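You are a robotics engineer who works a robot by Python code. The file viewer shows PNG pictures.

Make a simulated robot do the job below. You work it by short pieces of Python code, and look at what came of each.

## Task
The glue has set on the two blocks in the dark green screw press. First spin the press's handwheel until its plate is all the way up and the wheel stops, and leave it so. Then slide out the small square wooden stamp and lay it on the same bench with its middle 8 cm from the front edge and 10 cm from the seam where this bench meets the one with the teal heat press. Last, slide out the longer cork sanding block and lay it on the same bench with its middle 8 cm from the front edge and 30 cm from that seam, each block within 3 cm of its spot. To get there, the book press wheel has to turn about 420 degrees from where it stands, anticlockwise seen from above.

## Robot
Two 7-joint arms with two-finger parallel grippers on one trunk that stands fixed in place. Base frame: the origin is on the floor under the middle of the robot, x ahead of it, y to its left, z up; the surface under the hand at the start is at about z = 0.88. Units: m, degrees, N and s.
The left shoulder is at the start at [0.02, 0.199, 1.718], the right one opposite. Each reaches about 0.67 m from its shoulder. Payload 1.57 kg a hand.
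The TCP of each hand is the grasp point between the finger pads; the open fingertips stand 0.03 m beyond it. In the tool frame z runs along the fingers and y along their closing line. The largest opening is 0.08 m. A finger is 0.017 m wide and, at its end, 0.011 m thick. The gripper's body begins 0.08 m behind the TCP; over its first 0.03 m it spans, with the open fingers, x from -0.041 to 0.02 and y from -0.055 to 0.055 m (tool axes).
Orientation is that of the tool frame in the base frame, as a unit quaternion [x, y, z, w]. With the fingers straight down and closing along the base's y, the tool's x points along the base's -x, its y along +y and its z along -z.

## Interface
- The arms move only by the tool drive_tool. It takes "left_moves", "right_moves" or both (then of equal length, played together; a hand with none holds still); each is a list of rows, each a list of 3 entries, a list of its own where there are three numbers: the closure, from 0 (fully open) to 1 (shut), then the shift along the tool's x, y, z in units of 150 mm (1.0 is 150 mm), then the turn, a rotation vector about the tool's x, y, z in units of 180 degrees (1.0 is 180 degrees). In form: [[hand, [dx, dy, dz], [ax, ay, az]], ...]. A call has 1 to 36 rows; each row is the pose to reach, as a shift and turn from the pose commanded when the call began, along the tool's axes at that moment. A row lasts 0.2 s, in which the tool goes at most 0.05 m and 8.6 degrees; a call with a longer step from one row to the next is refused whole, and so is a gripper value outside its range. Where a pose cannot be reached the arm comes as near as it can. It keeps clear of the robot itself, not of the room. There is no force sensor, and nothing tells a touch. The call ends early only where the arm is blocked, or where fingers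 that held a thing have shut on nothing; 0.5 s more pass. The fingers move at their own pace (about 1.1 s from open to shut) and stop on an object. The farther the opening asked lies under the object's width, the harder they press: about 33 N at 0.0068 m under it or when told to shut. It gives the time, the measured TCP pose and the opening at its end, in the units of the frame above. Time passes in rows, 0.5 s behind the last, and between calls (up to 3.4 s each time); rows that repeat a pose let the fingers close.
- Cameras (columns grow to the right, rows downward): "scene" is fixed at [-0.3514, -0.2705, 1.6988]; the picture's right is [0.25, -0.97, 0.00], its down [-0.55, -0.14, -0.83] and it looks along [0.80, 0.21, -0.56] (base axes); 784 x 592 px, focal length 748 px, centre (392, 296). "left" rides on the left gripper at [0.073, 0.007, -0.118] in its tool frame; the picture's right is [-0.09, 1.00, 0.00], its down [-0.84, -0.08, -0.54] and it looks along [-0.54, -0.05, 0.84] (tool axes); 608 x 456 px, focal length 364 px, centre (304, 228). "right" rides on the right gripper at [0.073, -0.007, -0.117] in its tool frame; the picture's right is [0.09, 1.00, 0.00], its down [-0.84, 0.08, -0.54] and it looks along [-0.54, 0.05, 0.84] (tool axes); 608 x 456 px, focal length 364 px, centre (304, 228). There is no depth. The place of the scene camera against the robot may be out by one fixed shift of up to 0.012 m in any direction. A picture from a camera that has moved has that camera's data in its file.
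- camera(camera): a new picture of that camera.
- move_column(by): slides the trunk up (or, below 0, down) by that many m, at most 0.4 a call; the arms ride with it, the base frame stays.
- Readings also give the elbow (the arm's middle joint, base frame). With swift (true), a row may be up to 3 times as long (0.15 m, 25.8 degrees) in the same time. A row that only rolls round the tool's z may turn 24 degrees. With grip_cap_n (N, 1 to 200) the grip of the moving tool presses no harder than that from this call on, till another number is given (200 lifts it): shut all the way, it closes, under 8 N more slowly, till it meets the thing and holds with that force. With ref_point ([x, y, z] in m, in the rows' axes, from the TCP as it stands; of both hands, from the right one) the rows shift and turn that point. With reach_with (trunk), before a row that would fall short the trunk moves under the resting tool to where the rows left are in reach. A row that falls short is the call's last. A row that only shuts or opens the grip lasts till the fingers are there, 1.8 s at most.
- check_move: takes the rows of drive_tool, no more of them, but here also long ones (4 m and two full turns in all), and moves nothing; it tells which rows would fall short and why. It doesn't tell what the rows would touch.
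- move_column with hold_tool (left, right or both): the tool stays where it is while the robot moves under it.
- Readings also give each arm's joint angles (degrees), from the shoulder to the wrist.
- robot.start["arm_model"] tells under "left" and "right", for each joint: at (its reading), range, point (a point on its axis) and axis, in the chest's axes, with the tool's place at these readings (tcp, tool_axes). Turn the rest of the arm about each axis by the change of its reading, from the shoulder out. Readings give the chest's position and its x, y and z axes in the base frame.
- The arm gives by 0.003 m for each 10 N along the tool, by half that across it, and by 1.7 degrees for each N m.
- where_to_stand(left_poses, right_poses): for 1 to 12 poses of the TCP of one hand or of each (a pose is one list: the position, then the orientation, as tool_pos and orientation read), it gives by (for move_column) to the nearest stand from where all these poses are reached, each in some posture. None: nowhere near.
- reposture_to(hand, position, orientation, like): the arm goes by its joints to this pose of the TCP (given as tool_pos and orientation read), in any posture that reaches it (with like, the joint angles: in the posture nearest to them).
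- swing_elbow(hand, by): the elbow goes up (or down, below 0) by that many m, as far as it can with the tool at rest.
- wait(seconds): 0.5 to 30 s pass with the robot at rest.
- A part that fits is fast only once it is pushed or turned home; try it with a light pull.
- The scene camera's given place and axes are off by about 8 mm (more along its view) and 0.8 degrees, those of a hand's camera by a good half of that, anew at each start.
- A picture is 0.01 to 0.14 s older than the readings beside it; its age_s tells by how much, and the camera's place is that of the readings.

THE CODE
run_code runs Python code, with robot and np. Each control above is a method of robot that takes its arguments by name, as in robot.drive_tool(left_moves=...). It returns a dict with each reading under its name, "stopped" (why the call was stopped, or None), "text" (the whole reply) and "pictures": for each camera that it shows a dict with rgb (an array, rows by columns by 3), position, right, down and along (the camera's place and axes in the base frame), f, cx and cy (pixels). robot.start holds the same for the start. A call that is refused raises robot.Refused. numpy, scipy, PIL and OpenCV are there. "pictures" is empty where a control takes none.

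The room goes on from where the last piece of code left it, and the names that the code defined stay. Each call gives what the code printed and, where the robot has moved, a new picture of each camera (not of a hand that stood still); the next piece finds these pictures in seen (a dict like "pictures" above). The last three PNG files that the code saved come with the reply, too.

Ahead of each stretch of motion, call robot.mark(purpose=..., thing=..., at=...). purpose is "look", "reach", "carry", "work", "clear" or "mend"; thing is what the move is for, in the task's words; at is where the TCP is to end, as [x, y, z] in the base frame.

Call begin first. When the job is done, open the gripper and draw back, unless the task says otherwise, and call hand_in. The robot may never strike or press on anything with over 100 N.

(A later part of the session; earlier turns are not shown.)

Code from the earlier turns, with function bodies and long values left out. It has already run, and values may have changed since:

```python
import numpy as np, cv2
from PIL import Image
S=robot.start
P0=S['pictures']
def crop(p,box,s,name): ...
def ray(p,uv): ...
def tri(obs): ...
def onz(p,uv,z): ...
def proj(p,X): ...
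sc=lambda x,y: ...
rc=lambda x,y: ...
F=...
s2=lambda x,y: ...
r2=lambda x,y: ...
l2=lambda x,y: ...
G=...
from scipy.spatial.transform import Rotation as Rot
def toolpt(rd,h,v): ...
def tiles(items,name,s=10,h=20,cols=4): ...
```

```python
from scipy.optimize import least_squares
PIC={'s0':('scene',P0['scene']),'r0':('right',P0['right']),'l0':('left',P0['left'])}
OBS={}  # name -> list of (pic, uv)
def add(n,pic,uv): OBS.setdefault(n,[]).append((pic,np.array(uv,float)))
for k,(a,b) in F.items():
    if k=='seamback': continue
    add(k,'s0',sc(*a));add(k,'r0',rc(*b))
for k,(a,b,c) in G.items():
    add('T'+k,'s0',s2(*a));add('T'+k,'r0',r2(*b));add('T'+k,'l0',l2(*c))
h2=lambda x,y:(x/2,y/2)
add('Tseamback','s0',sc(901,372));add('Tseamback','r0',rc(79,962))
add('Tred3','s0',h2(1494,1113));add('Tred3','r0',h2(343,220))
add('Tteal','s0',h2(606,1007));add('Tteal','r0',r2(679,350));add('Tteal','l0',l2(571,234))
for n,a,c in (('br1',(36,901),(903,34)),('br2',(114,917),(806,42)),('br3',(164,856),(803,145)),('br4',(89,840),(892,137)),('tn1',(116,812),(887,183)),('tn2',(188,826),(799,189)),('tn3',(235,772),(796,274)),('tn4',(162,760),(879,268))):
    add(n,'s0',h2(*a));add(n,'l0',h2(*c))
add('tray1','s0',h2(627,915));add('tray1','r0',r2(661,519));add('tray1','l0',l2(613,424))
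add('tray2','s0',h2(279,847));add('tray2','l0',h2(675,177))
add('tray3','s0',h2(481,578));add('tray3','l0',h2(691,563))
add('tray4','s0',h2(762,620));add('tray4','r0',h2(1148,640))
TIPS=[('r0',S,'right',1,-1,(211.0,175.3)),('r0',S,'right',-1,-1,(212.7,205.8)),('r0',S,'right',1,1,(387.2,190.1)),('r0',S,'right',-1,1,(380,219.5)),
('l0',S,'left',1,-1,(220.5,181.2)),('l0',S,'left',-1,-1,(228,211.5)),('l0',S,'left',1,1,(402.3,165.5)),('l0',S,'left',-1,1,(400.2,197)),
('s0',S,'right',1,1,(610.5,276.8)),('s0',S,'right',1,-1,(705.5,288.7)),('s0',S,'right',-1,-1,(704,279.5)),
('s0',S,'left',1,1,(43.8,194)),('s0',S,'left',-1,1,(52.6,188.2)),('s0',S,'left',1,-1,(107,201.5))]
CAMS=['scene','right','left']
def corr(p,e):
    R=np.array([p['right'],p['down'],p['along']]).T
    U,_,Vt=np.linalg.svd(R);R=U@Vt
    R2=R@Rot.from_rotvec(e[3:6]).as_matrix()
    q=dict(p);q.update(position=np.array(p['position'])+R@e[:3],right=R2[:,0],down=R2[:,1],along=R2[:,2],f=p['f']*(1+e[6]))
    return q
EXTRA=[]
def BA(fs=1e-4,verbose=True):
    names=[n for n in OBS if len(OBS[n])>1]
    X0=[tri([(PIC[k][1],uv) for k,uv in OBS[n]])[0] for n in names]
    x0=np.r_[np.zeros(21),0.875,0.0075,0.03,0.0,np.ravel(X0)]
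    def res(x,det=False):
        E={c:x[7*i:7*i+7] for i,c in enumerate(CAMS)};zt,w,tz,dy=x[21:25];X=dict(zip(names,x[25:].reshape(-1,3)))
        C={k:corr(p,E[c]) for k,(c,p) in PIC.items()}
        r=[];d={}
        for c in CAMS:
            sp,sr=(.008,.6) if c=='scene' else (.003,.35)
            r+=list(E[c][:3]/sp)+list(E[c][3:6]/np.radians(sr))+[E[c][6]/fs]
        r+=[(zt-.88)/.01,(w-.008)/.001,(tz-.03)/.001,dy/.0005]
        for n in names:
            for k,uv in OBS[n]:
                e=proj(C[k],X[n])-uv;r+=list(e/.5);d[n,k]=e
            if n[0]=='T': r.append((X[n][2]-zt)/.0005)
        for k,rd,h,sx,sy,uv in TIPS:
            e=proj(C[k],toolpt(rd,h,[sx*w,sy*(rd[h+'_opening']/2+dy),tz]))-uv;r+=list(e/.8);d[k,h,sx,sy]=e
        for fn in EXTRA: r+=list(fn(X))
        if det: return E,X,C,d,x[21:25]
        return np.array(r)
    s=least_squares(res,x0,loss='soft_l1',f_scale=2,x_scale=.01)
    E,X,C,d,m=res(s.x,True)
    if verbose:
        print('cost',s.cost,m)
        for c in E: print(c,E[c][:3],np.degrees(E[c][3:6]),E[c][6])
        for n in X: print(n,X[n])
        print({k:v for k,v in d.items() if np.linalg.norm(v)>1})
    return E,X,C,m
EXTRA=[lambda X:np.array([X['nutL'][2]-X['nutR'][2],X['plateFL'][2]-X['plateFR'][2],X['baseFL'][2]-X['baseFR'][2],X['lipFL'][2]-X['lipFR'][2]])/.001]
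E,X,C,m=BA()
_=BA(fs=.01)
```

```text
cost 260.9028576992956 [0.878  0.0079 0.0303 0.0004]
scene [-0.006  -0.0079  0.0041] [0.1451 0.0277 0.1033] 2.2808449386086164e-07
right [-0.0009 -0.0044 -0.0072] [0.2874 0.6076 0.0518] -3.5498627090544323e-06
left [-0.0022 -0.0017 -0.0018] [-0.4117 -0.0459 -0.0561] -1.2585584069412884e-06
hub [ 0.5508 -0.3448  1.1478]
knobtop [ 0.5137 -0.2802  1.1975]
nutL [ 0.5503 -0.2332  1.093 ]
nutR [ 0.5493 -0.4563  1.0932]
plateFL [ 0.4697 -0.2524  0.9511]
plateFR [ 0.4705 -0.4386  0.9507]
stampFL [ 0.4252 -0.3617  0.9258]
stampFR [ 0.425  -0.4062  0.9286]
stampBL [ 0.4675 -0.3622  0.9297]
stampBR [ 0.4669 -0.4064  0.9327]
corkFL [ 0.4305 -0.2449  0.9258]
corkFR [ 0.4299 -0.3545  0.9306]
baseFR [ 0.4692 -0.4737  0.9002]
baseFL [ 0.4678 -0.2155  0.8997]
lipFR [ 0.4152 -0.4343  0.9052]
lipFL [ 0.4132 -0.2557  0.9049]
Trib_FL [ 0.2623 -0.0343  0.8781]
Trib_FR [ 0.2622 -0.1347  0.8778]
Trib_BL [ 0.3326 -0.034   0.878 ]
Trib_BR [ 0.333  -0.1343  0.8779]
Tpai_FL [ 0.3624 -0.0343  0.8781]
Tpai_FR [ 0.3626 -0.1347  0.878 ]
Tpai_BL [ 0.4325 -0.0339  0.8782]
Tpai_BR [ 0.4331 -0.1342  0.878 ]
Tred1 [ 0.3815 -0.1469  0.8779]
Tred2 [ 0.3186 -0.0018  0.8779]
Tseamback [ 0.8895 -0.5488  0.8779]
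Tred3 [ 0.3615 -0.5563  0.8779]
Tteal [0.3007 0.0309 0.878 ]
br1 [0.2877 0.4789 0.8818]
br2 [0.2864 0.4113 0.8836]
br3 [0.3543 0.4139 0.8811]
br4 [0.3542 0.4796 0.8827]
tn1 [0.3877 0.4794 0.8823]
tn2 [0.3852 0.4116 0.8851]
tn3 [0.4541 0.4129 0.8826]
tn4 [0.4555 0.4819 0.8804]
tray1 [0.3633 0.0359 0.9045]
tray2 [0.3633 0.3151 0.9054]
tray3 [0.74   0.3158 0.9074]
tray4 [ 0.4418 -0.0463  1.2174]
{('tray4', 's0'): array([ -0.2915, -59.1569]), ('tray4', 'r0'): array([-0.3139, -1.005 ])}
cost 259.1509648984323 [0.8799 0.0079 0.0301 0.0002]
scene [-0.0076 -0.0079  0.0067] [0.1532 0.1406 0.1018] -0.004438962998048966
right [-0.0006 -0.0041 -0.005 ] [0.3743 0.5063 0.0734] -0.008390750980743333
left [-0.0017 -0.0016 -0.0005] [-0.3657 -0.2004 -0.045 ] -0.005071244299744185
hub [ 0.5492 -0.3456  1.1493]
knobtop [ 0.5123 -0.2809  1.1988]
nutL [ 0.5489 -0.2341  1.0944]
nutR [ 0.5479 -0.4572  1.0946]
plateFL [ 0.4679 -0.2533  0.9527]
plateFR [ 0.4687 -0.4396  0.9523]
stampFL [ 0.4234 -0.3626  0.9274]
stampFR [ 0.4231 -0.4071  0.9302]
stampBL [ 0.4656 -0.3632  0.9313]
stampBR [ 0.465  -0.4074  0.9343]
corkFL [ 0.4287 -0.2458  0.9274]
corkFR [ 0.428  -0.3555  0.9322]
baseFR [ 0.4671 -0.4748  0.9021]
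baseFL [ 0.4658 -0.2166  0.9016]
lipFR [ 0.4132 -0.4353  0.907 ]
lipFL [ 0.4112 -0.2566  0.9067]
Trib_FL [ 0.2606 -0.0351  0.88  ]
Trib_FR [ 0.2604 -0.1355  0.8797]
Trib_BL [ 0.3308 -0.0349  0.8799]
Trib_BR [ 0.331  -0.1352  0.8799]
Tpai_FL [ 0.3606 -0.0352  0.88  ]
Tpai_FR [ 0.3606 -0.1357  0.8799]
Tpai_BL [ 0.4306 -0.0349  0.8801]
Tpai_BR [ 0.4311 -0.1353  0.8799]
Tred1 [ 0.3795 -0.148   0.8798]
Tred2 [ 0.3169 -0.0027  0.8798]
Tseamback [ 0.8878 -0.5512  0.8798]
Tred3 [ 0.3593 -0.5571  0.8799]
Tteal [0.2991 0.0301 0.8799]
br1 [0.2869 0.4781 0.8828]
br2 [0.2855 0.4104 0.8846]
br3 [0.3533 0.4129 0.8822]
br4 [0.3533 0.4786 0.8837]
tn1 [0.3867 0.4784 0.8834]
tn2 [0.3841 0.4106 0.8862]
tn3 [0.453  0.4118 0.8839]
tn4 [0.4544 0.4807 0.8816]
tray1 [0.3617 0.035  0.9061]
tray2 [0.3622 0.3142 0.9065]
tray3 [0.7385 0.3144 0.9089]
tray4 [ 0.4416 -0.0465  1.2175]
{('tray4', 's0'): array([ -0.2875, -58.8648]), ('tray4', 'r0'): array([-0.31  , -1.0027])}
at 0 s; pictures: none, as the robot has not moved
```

```python
del OBS['tray4']
E,X,C,m=BA()
zt=m[0]
for uv in [(0,10),(336,41),(700,83),(1216,136)]: print('edge r',onz(C['r0'],h2(*uv),zt))
for uv in [(0,39),(380,2)]: print('edge l',onz(C['l0'],h2(*uv),zt))
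for uv in [(0,962),(700,1122)]: print('edge s',onz(C['s0'],h2(*uv),zt))
for uv in [(336,41),(361,360),(391,664)]: print('seam r',onz(C['r0'],h2(*uv),zt))
for uv in [(1411,646),(1490,1183)]: print('seam s',onz(C['s0'],h2(*uv),zt))
crop(P0['scene'],(545,240,685,340),8,'a.png')
crop(P0['right'],(220,260,380,370),8,'b.png')
```

```text
cost 25.290814900939917 [0.8789 0.0079 0.0304 0.0005]
scene [-0.0057 -0.0072  0.0042] [0.1825 0.009  0.1031] 5.886926538229296e-07
right [-0.001  -0.0043 -0.0081] [0.2925 0.6326 0.0628] -2.38481941979681e-06
left [-0.0021 -0.0017 -0.0022] [-0.3963 -0.0853 -0.0577] -1.0945656036411626e-06
hub [ 0.5517 -0.3447  1.1473]
knobtop [ 0.5142 -0.28    1.1974]
nutL [ 0.5505 -0.2329  1.0929]
nutR [ 0.5495 -0.4562  1.0931]
plateFL [ 0.4694 -0.2522  0.9515]
plateFR [ 0.4702 -0.4384  0.9511]
stampFL [ 0.4249 -0.3615  0.9262]
stampFR [ 0.4247 -0.406   0.929 ]
stampBL [ 0.4672 -0.362   0.9301]
stampBR [ 0.4666 -0.4062  0.9331]
corkFL [ 0.4302 -0.2448  0.9263]
corkFR [ 0.4295 -0.3544  0.931 ]
baseFR [ 0.4688 -0.4734  0.9008]
baseFL [ 0.4674 -0.2154  0.9003]
lipFR [ 0.4148 -0.4341  0.9058]
lipFL [ 0.4128 -0.2555  0.9055]
Trib_FL [ 0.2617 -0.0344  0.8791]
Trib_FR [ 0.2617 -0.1347  0.8788]
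Trib_BL [ 0.3321 -0.034   0.879 ]
Trib_BR [ 0.3324 -0.1343  0.8789]
Tpai_FL [ 0.3618 -0.0343  0.879 ]
Tpai_FR [ 0.3619 -0.1347  0.8789]
Tpai_BL [ 0.4319 -0.0339  0.8792]
Tpai_BR [ 0.4325 -0.1342  0.8789]
Tred1 [ 0.3809 -0.1469  0.8788]
Tred2 [ 0.318  -0.0018  0.8789]
Tseamback [ 0.8885 -0.5483  0.8789]
Tred3 [ 0.3609 -0.5558  0.8789]
Tteal [0.3002 0.0308 0.879 ]
br1 [0.2874 0.4786 0.8824]
br2 [0.2861 0.411  0.8842]
br3 [0.3539 0.4135 0.8817]
br4 [0.3538 0.4792 0.8833]
tn1 [0.3873 0.479  0.883 ]
tn2 [0.3847 0.4112 0.8858]
tn3 [0.4536 0.4125 0.8834]
tn4 [0.455  0.4814 0.8812]
tray1 [0.3627 0.0359 0.9054]
tray2 [0.3629 0.3148 0.906 ]
tray3 [0.7388 0.3154 0.9086]
{}
edge r [ 0.2359 -0.7836  0.8789]
edge r [ 0.232  -0.5488  0.8789]
edge r [ 0.2331 -0.2809  0.8789]
edge r [0.2302 0.1266 0.8789]
edge l [ 0.2323 -0.1525  0.8789]
edge l [0.2353 0.1198 0.8789]
edge s [0.2318 0.4678 0.8789]
edge s [ 0.2272 -0.0595  0.8789]
seam r [ 0.232  -0.5488  0.8789]
seam r [ 0.4868 -0.5516  0.8789]
seam r [ 0.8899 -0.5486  0.8789]
seam s [ 0.8862 -0.5487  0.8789]
seam s [ 0.3057 -0.5466  0.8789]
at 0 s; pictures: a.png, b.png
```

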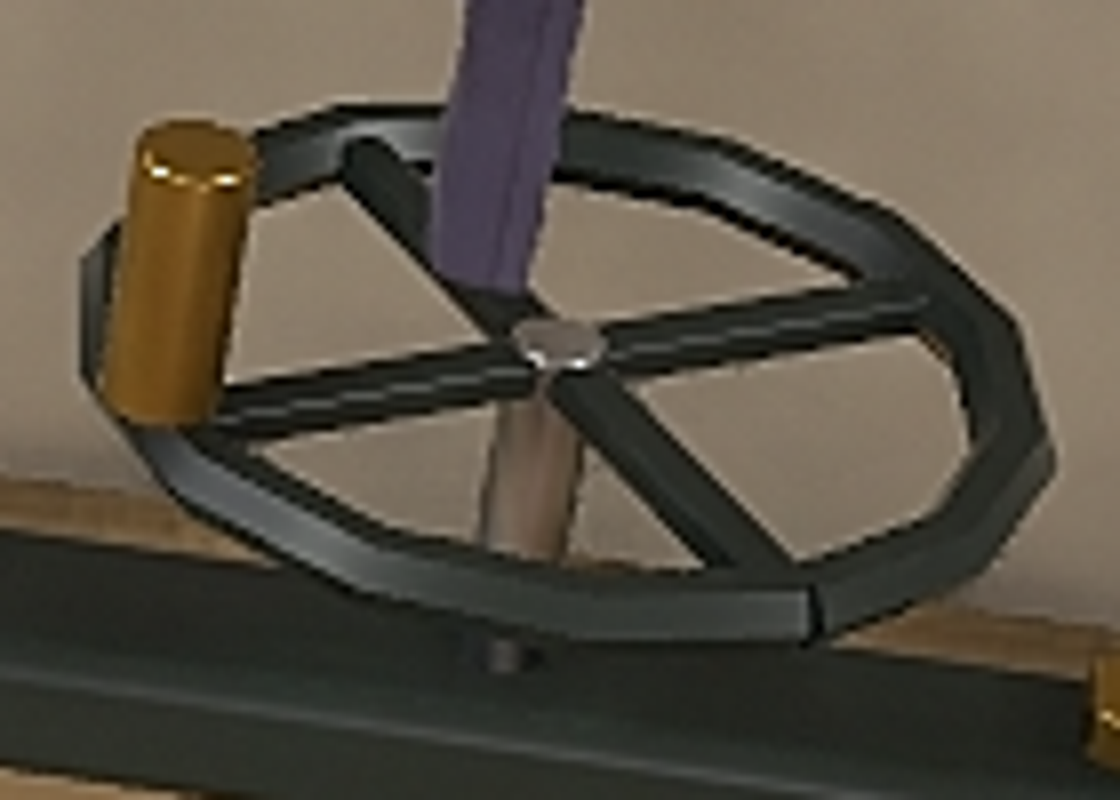

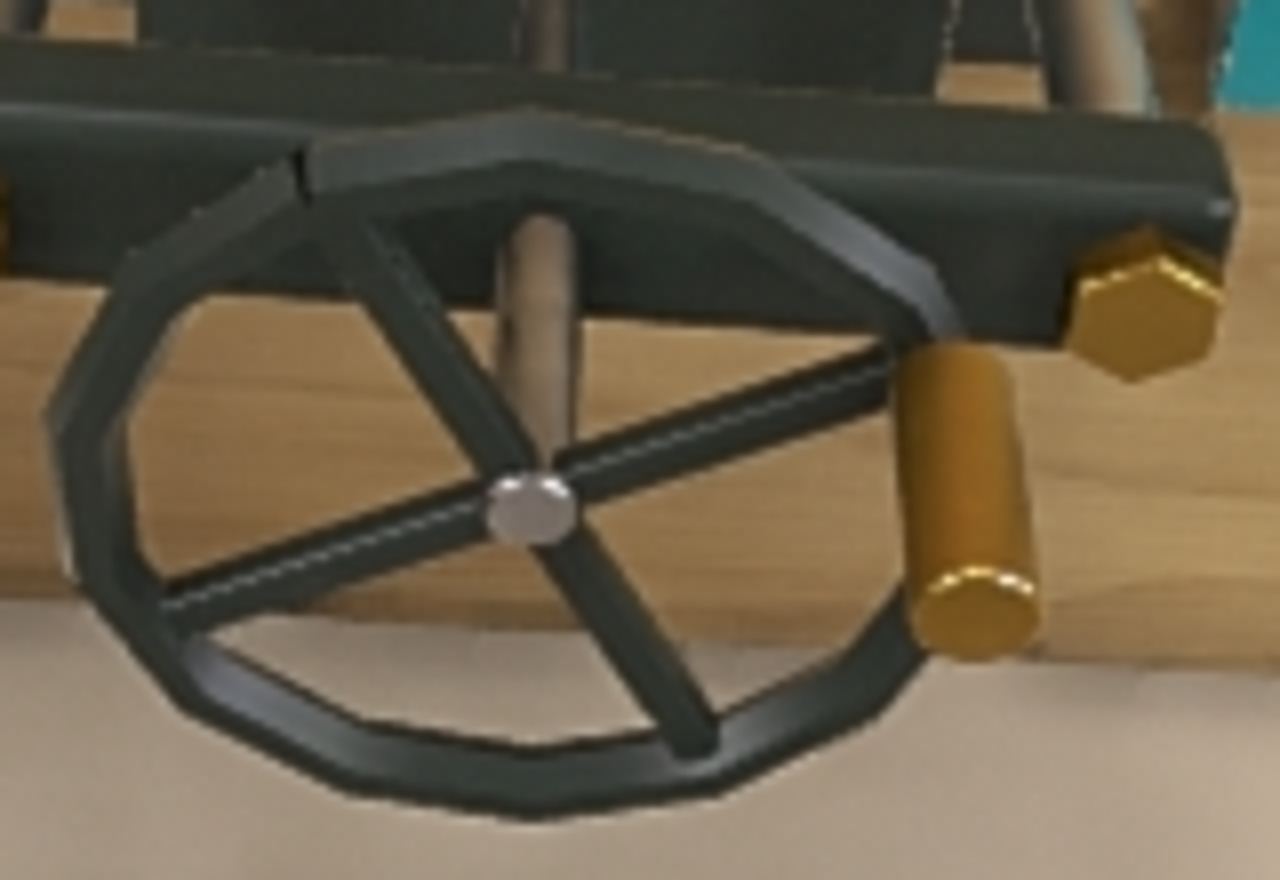

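```python
AM=S['arm_model']
def fk(q,h='right'):
    a=AM[h];R=np.eye(3);t=np.zeros(3);pts=[]
    for i in range(7):
        p=np.array(a['point'][i]);ax=np.array(a['axis'][i]);ax/=np.linalg.norm(ax)
        pts.append(R@p+t)
        Ri=Rot.from_rotvec(ax*np.radians(q[i]-a['at'][i])).as_matrix()
        t=t+R@(p-Ri@p);R=R@Ri
    return R@np.array(a['tcp'])+t,R@np.array(a['tool_axes']).T,np.array(pts)
RNG=np.array(AM['right']['range'])
def ik(p,R,cz,q0,h='right',w=2e-5):
    pc=np.array(p)-[0,0,cz];q0=np.array(q0,float)
    def f(q):
        a,b,_=fk(q,h)
        return np.r_[a-pc,.2*Rot.from_matrix(b@R.T).as_rotvec(),w*(q-q0)]
    s=least_squares(f,np.clip(q0,RNG[:,0]+1,RNG[:,1]-1),bounds=(RNG[:,0],RNG[:,1]))
    return s.x,np.linalg.norm(s.fun[:6])
def ori(yaw,down,up=True):
    y,d=np.radians([yaw,down])
    z=np.array([np.cos(y)*np.cos(d),np.sin(y)*np.cos(d),-np.sin(d)])
    ty=np.array([np.sin(y),-np.cos(y),0])*(1 if up else -1)
    return np.array([np.cross(ty,z),ty,z]).T
print(ori(0,25))
AX=np.array([.5505,-.3446]);RK=.0745
rng=np.random.default_rng(0)
for i in range(10):
    q0=np.array([30,40,-10,90,rng.uniform(-150,150),rng.uniform(-60,60),rng.uniform(-160,160)])
    q,e=ik([.505,-.28,1.185],ori(-10,25),1.35,q0)
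    print(q.round(0),round(e,4),fk(q)[2][3])
help(robot.check_move);help(robot.drive_tool);help(robot.move_column)
```

```text
[[ 0.4226  0.      0.9063]
 [ 0.     -1.      0.    ]
 [ 0.9063  0.     -0.4226]]
[  27.   36.  -20.  109.    7.  -66. -141.] 0.0 [ 0.1327 -0.3337 -0.1645]
[  89.   60. -105.  108. -164.   56.   91.] 0.005 [ 0.1631 -0.3922 -0.0094]
[ 34. -23.  29. 107. 164.  65. -26.] 0.0157 [ 0.1663 -0.1171 -0.1727]
[  29.   40.  -24.  109.    8.  -65. -137.] 0.0 [ 0.1335 -0.3437 -0.1552]
[ 34. -23.  29. 107. 164.  65. -26.] 0.0157 [ 0.1663 -0.1171 -0.1727]
[  87.   60. -103.  108. -164.   57.   90.] 0.005 [ 0.1619 -0.3928 -0.0135]
[  25.   29.  -12.  109.    6.  -67. -150.] 0.0 [ 0.1321 -0.3092 -0.1822]
[  88.   60. -104.  108. -164.   57.   90.] 0.005 [ 0.1623 -0.3927 -0.0122]
[ 25.  -4.  14. 109.  -3. -68. 172.] 0.0 [ 0.1454 -0.1904 -0.2053]
[ 34. -23.  29. 107. 164.  65. -26.] 0.0157 [ 0.1663 -0.1171 -0.1727]
Help on function call in module __main__:

call(**given)

Help on function call in module __main__:

call(**given)

Help on function call in module __main__:

call(**given)
at 0 s; pictures: none, as the robot has not moved
```

```python
from scipy.spatial.transform import Slerp
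CMD=dict(p=np.array(S['right_tool_pos']),R=Rot.from_quat(S['right_orientation']).as_matrix())
def rows(path,cmd=None):
    c=cmd or CMD
    return [[float(g),(c['R'].T@(np.array(p)-c['p'])/.15).tolist(),(Rot.from_matrix(c['R'].T@R).as_rotvec()/np.pi).tolist()] for g,p,R in path]
def steps(path):
    ps=[CMD['p']]+[np.array(x[1]) for x in path];Rs=[CMD['R']]+[x[2] for x in path]
    return len(path),max(np.linalg.norm(a-b) for a,b in zip(ps,ps[1:])),max(np.degrees(Rot.from_matrix(a.T@b).magnitude()) for a,b in zip(Rs,Rs[1:]))
def show(r):
    print({k:r[k] for k in r if k.startswith('right') or k in('stopped','time','chest position','left_tool_pos')})
def go(path,**kw):
    global LAST
    r=robot.drive_tool(right_moves=rows(path),**kw)
    CMD.update(p=np.array(path[-1][1]),R=path[-1][2]);LAST=r;show(r)
    print('err',np.array(r['right_tool_pos'])-CMD['p'],np.degrees((Rot.from_quat(r['right_orientation'])*Rot.from_matrix(CMD['R']).inv()).as_rotvec()))
    return r
def ease(n,a=.25):
    t=(np.arange(n)+.5)/n;v=np.minimum(1,np.minimum(t,1-t)/a);return np.cumsum(v)/v.sum()
RW=ori(-10,25);DROP=.37;CZ=1.7187-DROP
KN=np.array([.5138,-.2802,1.178])
pre=KN-.105*RW[:,2]
qg,e=ik(pre,RW,CZ,[20,45,-22,120,10,-75,-135]);print(pre,qg,e)
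q0=np.array(AM['right']['at'])
path=[]
for s in ease(28,.2):
    p,R,_=fk(q0+(qg-q0)*s);path.append((0,p+[0,0,1.7187],R))
path[-1]=(0,pre+[0,0,DROP],RW)
print(steps(path));print(np.array([x[1] for x in path])[::3])
print(robot.check_move(right_moves=rows(path))['text'])
q=qg
for a in range(120,481,45):
    k=np.r_[AX+RK*np.array([np.cos(np.radians(a)),np.sin(np.radians(a))]),1.178]
    q,e=ik(k-.008*RW[:,2],RW,CZ,q);print(a,q.round(0),round(e,4))
```

```text
[ 0.4201 -0.2637  1.2224] [  19.5732   47.1939  -16.8063  136.9333   10.7233  -83.8782 -131.3466] 3.0257683289367873e-06
(28, np.float64(0.015125852850753312), np.float64(8.70003725339211))
[[ 0.2643 -0.3526  1.3671]
 [ 0.2766 -0.3465  1.3721]
 [ 0.3027 -0.3336  1.3859]
 [ 0.3306 -0.3195  1.4064]
 [ 0.357  -0.3056  1.4328]
 [ 0.3804 -0.2924  1.465 ]
 [ 0.3994 -0.2806  1.5024]
 [ 0.413  -0.271   1.5442]
 [ 0.4191 -0.2652  1.5801]
 [ 0.4201 -0.2637  1.5924]]
every row is in reach
120 [  29.   39.  -24.  108.    8.  -65. -137.] 0.0
165 [  17.   50.  -14.  115.   15.  -60. -136.] 0.0
210 [  15.   58.  -10.  106.   25.  -49. -141.] 0.0
255 [  31.   53.  -18.   85.   34.  -42. -155.] 0.0
300 [  48.   42.  -24.   63.   34.  -38. -167.] 0.0
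345 [  56.   31.  -27.   53.   25.  -37. -164.] 0.0
390 [  50.   27.  -27.   66.   13.  -46. -152.] 0.0
435 [  40.   29.  -25.   89.    6.  -58. -144.] 0.0
480 [  27.   36.  -20.  108.    7.  -65. -141.] 0.0
at 0 s; pictures: scene
```

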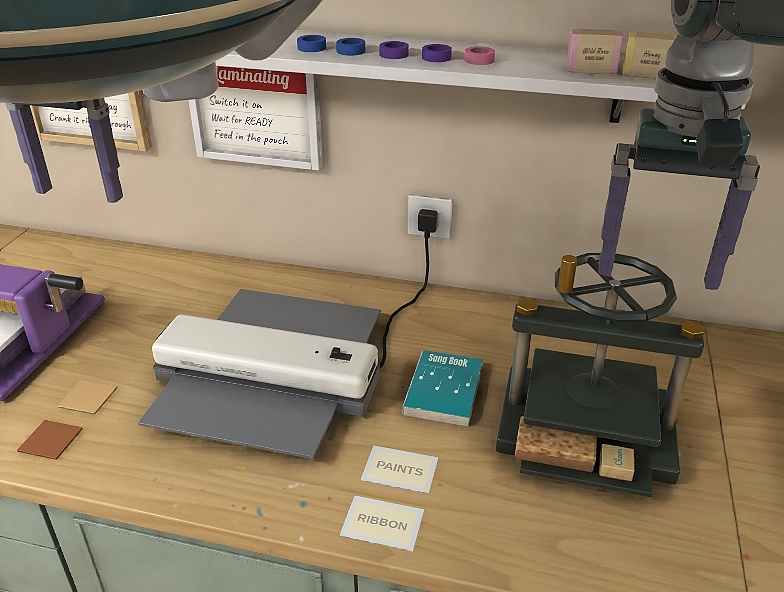

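```python
path=[]
for s in ease(30,.2):
    p,R,_=fk(q0+(qg-q0)*s);path.append((0,p+[0,0,1.7187],R))
path[-1]=(0,pre+[0,0,DROP],RW)
print(steps(path))
robot.mark(purpose='reach',thing="knob of the press's handwheel",at=(KN-.008*RW[:,2]).tolist())
r1=go(path)
print(r1['pictures'].keys())
P1=r1['pictures']
if r1['stopped'] is None and np.linalg.norm(np.array(r1['right_tool_pos'])-CMD['p'])<.005 and r1['left_tool_pos'][2]>1.34:
    r2_=robot.move_column(by=-DROP);show(r2_);CMD['p']=CMD['p']-[0,0,DROP]
```

```text
(30, np.float64(0.014182420658515427), np.float64(8.158725510704384))
{'stopped': None, 'time': 6.3, 'left_tool_pos': [0.3126, 0.2741, 1.35], 'right_tool_pos': [0.4205, -0.2622, 1.5922], 'right_orientation': [0.842, -0.075, 0.533, 0.045], 'right_opening': 0.08, 'right_joint angles': [45.9, 68.1, -51.7, 136.9, 15.3, -78.0, -105.3], 'right_elbow': [0.1089, -0.4143, 1.6547], "right joints allow a turn about the tool's z of": [280.0, -70.0], 'chest position': [-0.0009, -0.0006, 1.7187]}
err [ 0.0004  0.0015 -0.0002] [ 0.2963  0.3051 -0.0284]
dict_keys([])
{'stopped': None, 'time': 11.4, 'left_tool_pos': [0.3127, 0.2739, 0.9785], 'right_tool_pos': [0.4205, -0.2635, 1.223], 'right_orientation': [0.841, -0.073, 0.534, 0.048], 'right_opening': 0.08, 'right_joint angles': [46.1, 67.9, -51.9, 136.9, 15.0, -78.3, -105.6], 'right_elbow': [0.1108, -0.4125, 1.2843], 'chest position': [0.0005, 0.0009, 1.3492]}
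at 11 s; pictures: scene, right, left
```

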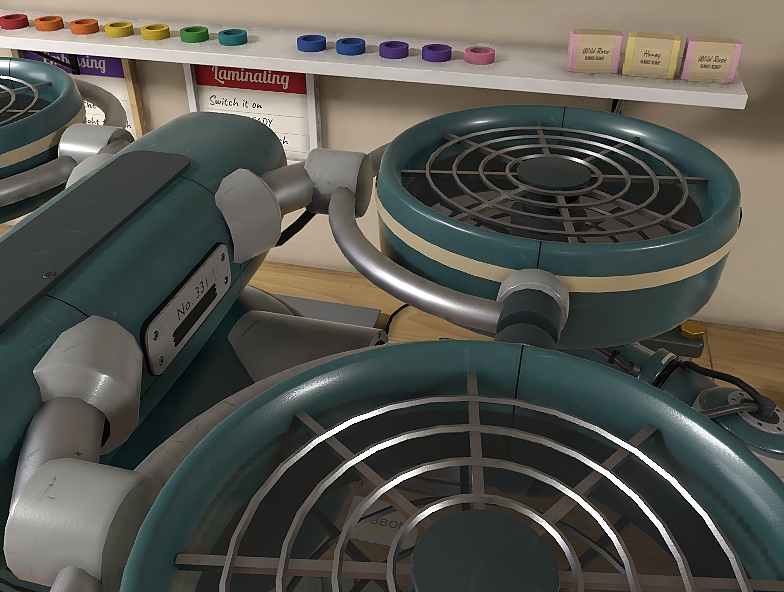

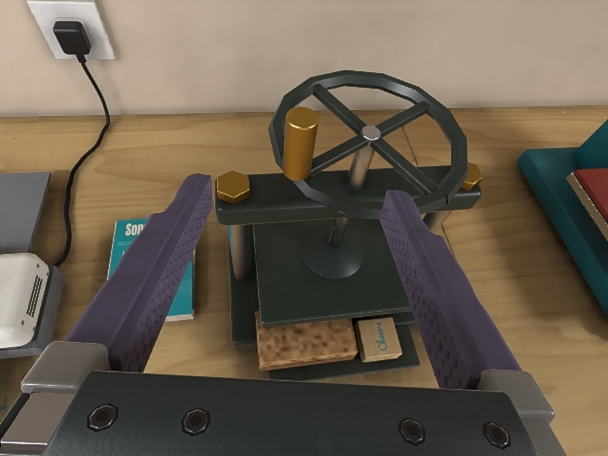

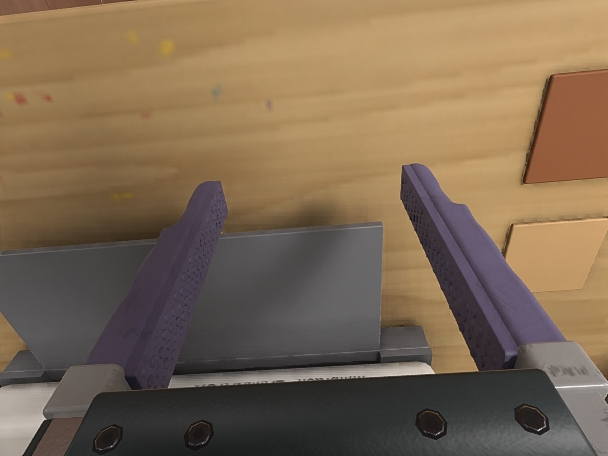

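```python
P2=dict(seen);PIC['r2']=('right',P2['right']);PIC['l2']=('left',P2['left'])
c=corr(P2['right'],E['right'])
for n in F:
    if n in X: print(n,proj(c,X[n]))
crop(P2['right'],(200,60,500,240),4,'a.png')
crop(P2['right'],(220,280,440,390),6,'b.png')
crop(P2['left'],(0,0,608,456),2,'c.png')
```

```text
hub [372.0307 136.7852]
knobtop [305.238  122.7168]
nutL [234.6486 187.8012]
nutR [468.4438 176.4155]
plateFL [264.0479 325.9647]
plateFR [422.6305 307.6937]
stampFL [363.6741 360.5154]
stampFR [401.4362 355.26  ]
stampBL [356.8033 323.0028]
stampBR [392.9082 318.6115]
corkFL [260.2032 369.0217]
corkFR [357.678  356.1054]
baseFR [433.7732 319.4087]
baseFL [233.1527 344.2233]
lipFR [419.6656 365.4165]
lipFL [271.1755 387.8177]
at 11 s; pictures: a.png, b.png, c.png
```

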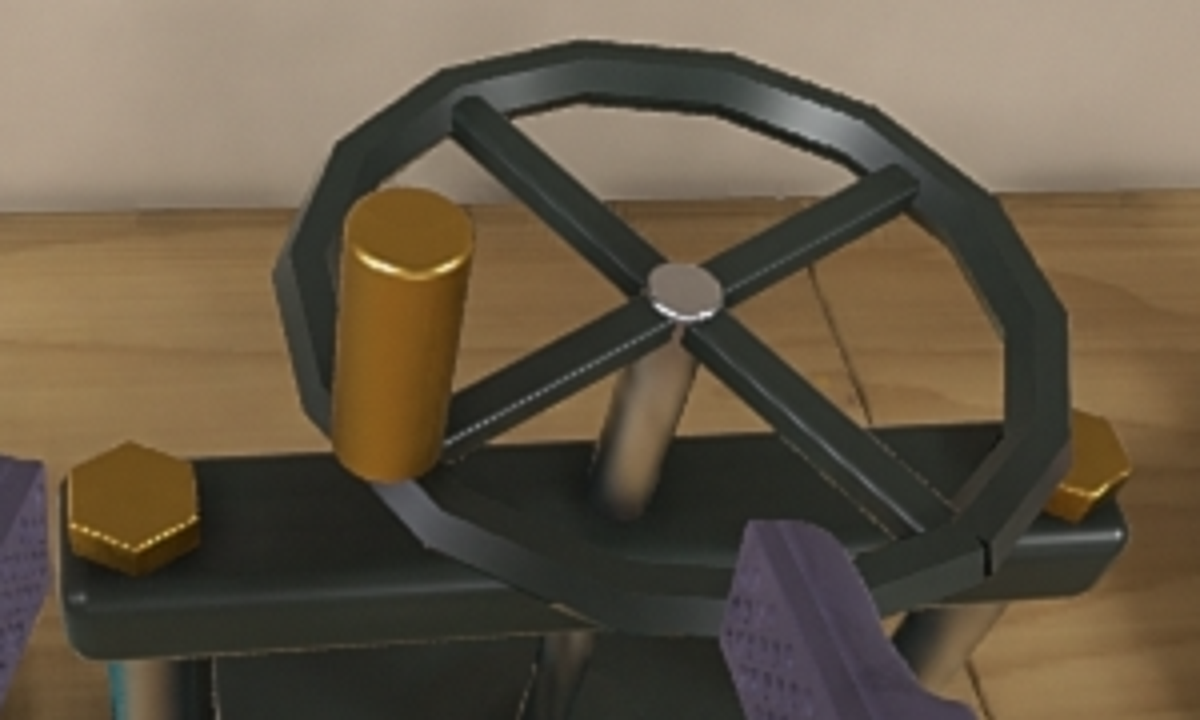

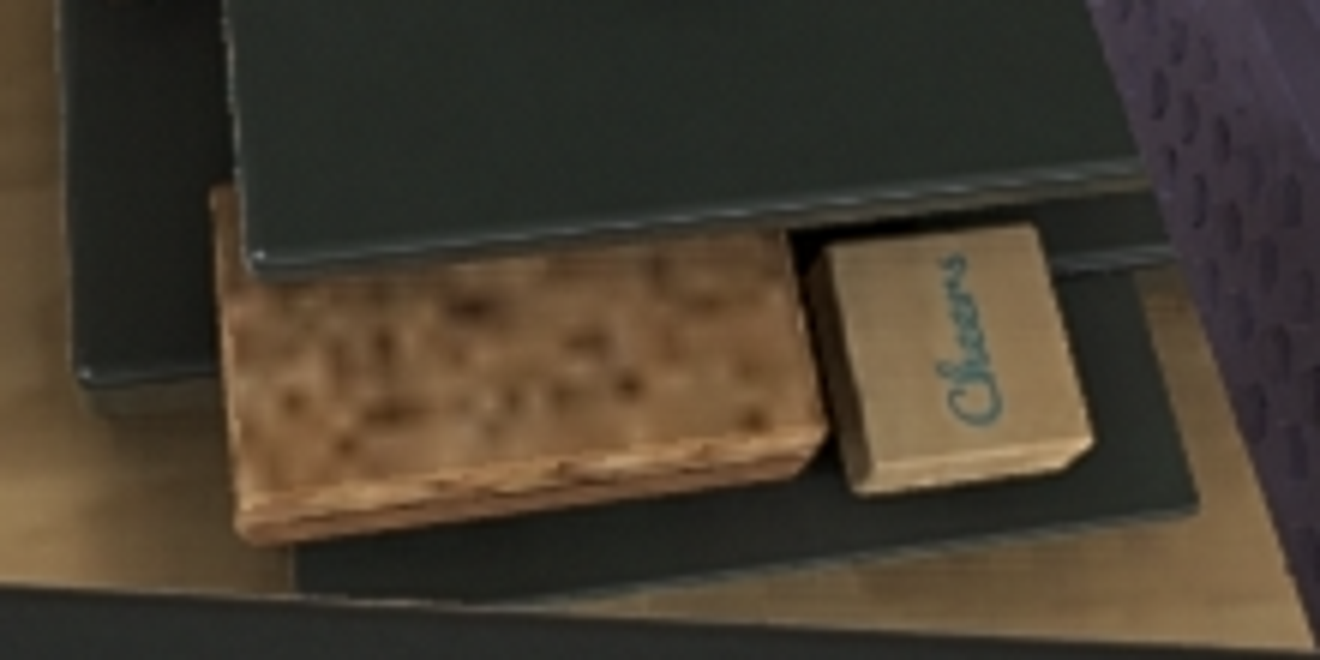

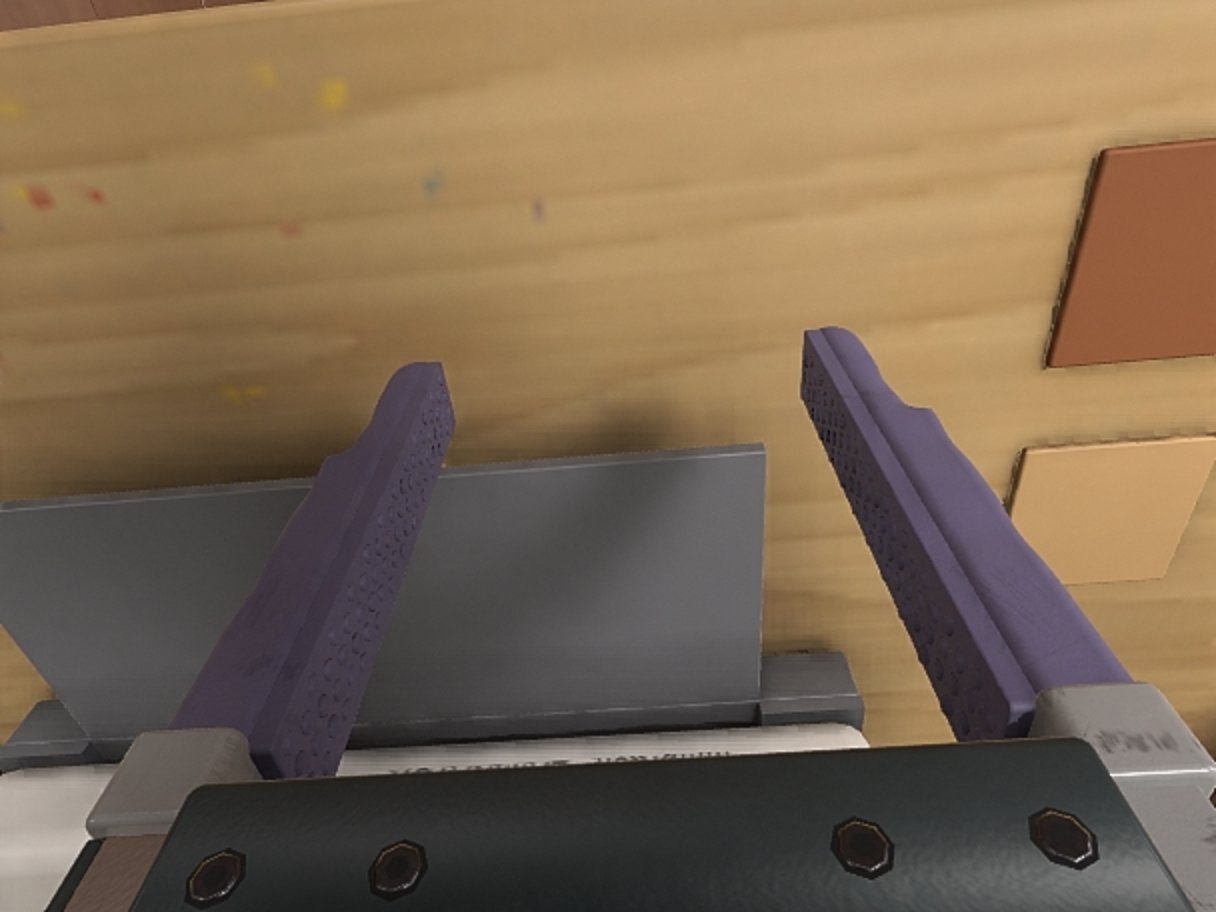

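```python
a4=lambda x,y:(200+x/4,60+y/4)
b6=lambda x,y:(220+x/6,280+y/6)
add('hub','r2',a4(685,291));add('knobtop','r2',a4(410,231));add('nutL','r2',a4(133,497))
add('plateFL','r2',b6(252,259));add('baseFL','r2',b6(79,376));add('stampFL','r2',b6(868,464));add('stampFR','r2',b6(1094,436));add('stampBL','r2',b6(826,245));add('stampBR','r2',b6(1034,223))
add('corkFL','r2',b6(238,503));add('corkFR','r2',b6(826,426));add('lipFR','r2',b6(1198,506))
add('crack','r2',a4(983,539));add('crack','s0',(545+810/8,240+590/8));add('crack','r0',(220+306/8,260+196/8))
add('tray2','l2',h2(765,450));add('br2','l2',h2(1101,151));add('br3','l2',h2(1047,368));add('tn2','l2',h2(1024,448));add('tn4','l2',h2(1165,578))
add('corkBL','r2',b6(211,187));add('corkBL','s0',sc(161,745));add('corkBL','r0',rc(852,353));add('corkBL','l0',l2(30,817))
E,X,C,m=BA()
print('radius',np.linalg.norm((X['knobtop']-X['hub'])[:2]),np.degrees(np.arctan2(*(X['knobtop']-X['hub'])[1::-1])))
d=(X['knobtop']-C['r2']['position'])@C['r2']['along'];print('dia',130/4*d/364.3)
for z in (1.145,1.15,1.155): print(z,(proj(C['r2'],[X['knobtop'][0]-.0095,X['knobtop'][1]+.001,z])-[200,60])*4)
```

```text
cost 62.146592612200024 [0.8818 0.008  0.0295 0.0007]
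scene [-0.0055 -0.0047  0.0047] [ 0.4215  0.0058 -0.0733] 5.397621103939009e-06
right [-0.0009 -0.0043 -0.0094] [ 0.0907  0.6332 -0.0414] -1.6877020952729276e-06
left [-0.0017 -0.0017 -0.0049] [-0.6423 -0.182  -0.044 ] 7.197731690809484e-06
hub [ 0.5533 -0.3442  1.1491]
knobtop [ 0.5178 -0.279   1.1974]
nutL [ 0.5512 -0.2321  1.0954]
nutR [ 0.5506 -0.4558  1.0957]
plateFL [ 0.4698 -0.2512  0.9546]
plateFR [ 0.4712 -0.4381  0.9543]
stampFL [ 0.4252 -0.3618  0.9306]
stampFR [ 0.4245 -0.4058  0.934 ]
stampBL [ 0.4662 -0.3619  0.9356]
stampBR [ 0.4658 -0.4052  0.9377]
corkFL [ 0.4331 -0.2446  0.9269]
corkFR [ 0.4323 -0.3548  0.9325]
baseFR [ 0.4686 -0.4726  0.906 ]
baseFL [ 0.4658 -0.2158  0.9057]
lipFR [ 0.4139 -0.4332  0.911 ]
lipFL [ 0.4124 -0.2559  0.9104]
Trib_FL [ 0.2625 -0.0353  0.8818]
Trib_FR [ 0.2624 -0.1356  0.8816]
Trib_BL [ 0.3327 -0.0349  0.8818]
Trib_BR [ 0.333  -0.135   0.8818]
Tpai_FL [ 0.3624 -0.0352  0.8819]
Tpai_FR [ 0.3626 -0.1354  0.8819]
Tpai_BL [ 0.4325 -0.0347  0.8821]
Tpai_BR [ 0.4331 -0.1349  0.882 ]
Tred1 [ 0.3816 -0.1476  0.8818]
Tred2 [ 0.3187 -0.0027  0.8816]
Tseamback [ 0.8924 -0.5479  0.8818]
Tred3 [ 0.3626 -0.5556  0.8818]
Tteal [0.3008 0.0299 0.8817]
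br1 [0.289  0.4788 0.8817]
br2 [0.2879 0.4105 0.8829]
br3 [0.3565 0.4128 0.8805]
br4 [0.3558 0.4795 0.8826]
tn1 [0.3894 0.4794 0.8823]
tn2 [0.3874 0.4111 0.8824]
tn3 [0.4557 0.4125 0.8835]
tn4 [0.4574 0.4817 0.8808]
tray1 [0.3633 0.035  0.9078]
tray2 [0.3644 0.3149 0.9054]
tray3 [0.7398 0.3148 0.9117]
crack [ 0.4873 -0.3838  1.1503]
corkBL [ 0.4888 -0.2441  0.9412]
{('plateFL', 'r0'): array([1.1387, 0.7734]), ('baseFL', 'r0'): array([ 0.3741, -0.9843]), ('tn2', 's0'): array([0.8664, 1.1337]), ('corkBL', 'l0'): array([ 0.2802, -0.9943]), ('s0', 'left', 1, 1): array([-0.1264, -1.1885]), ('s0', 'left', -1, 1): array([-0.3007, -1.2943])}
radius 0.0742820589654374 118.56307519463323
dia 0.019854079299979864
1.145 [385.4396 496.8896]
1.15 [387.6629 479.0253]
1.155 [389.9602 460.5664]
at 11 s; pictures: none, as the robot has not moved
```

```python
KN=np.array([.517,-.2792,1.179])
g=KN-.008*RW[:,2]
p0=CMD['p'].copy()
path=[(.5*s,p0+(g-p0)*s,RW) for s in ease(7,.35)]
print(steps(path))
r3=go(path,grip_cap_n=20)
```

```text
(7, np.float64(0.021437321883688642), np.float64(0.0))
{'stopped': None, 'time': 13.2, 'left_tool_pos': [0.3121, 0.2739, 0.9798], 'right_tool_pos': [0.5114, -0.277, 1.1834], 'right_orientation': [0.841, -0.074, 0.534, 0.049], 'right_opening': 0.0401, 'right_joint angles': [49.5, 54.0, -55.4, 106.8, 11.3, -61.8, -113.0], 'right_elbow': [0.1482, -0.3824, 1.258], "right joints allow a turn about the tool's z of": [240.0, -90.0], 'chest position': [0.0005, 0.0009, 1.3494]}
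err [0.0015 0.0009 0.001 ] [-0.1638  0.1866 -0.1805]
at 13 s; pictures: scene, right
```

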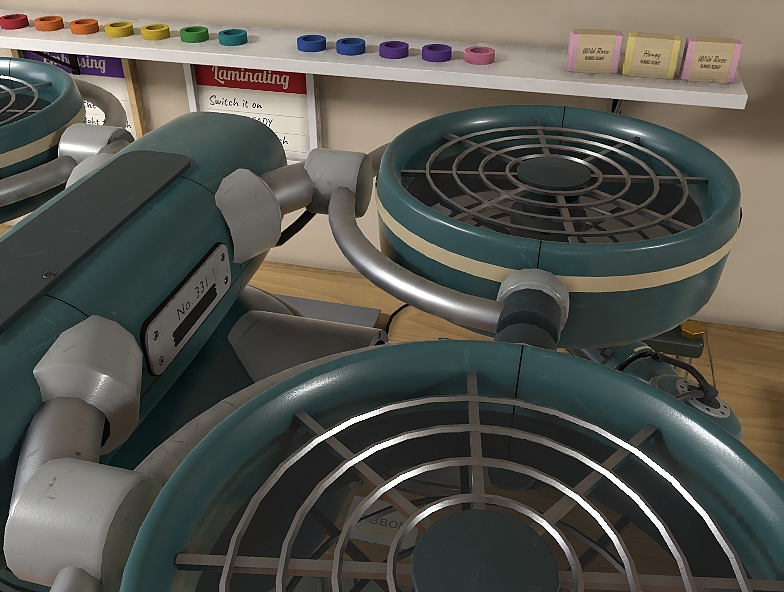

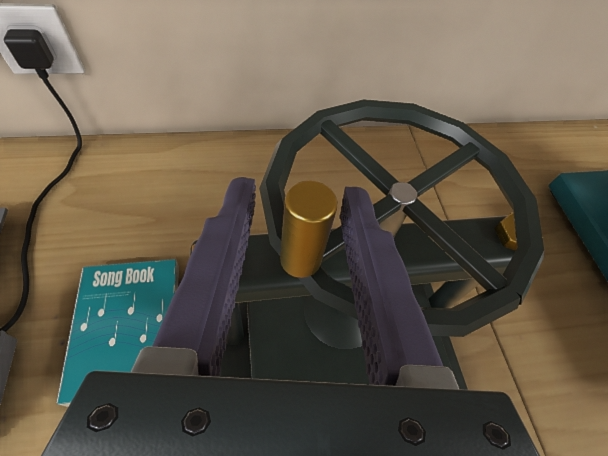

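```python
P3=dict(seen);PIC['r3']=('right',P3['right'])
c=corr(P3['right'],E['right'])
for n in ('hub','knobtop','crack','Tseamback'): print(n,proj(c,X[n]))
crop(P3['right'],(250,90,560,345),4,'a.png')
print({k:v for k,v in P3['right'].items() if k!='rgb'})
rr=robot.camera(camera='right');print(rr['text'])
crop(P3['right'],(0,0,200,420),3,'b.png')
crop(P2['right'],(0,0,220,340),3,'c.png')
```

```text
hub [405.5009 192.5175]
knobtop [313.0092 198.6639]
crack [519.7335 293.0296]
Tseamback [409.6095 125.5568]
{'position': array([ 0.4381, -0.2551,  1.2987]), 'right': array([-0.1359, -0.987 ,  0.0855]), 'down': array([-0.8466,  0.0709, -0.5275]), 'along': array([ 0.5146, -0.1441, -0.8452]), 'f': 364.3, 'cx': 304.0, 'cy': 228.0, 'age_s': 0.049}
taken
at 13 s; pictures: a.png, b.png, c.png
```

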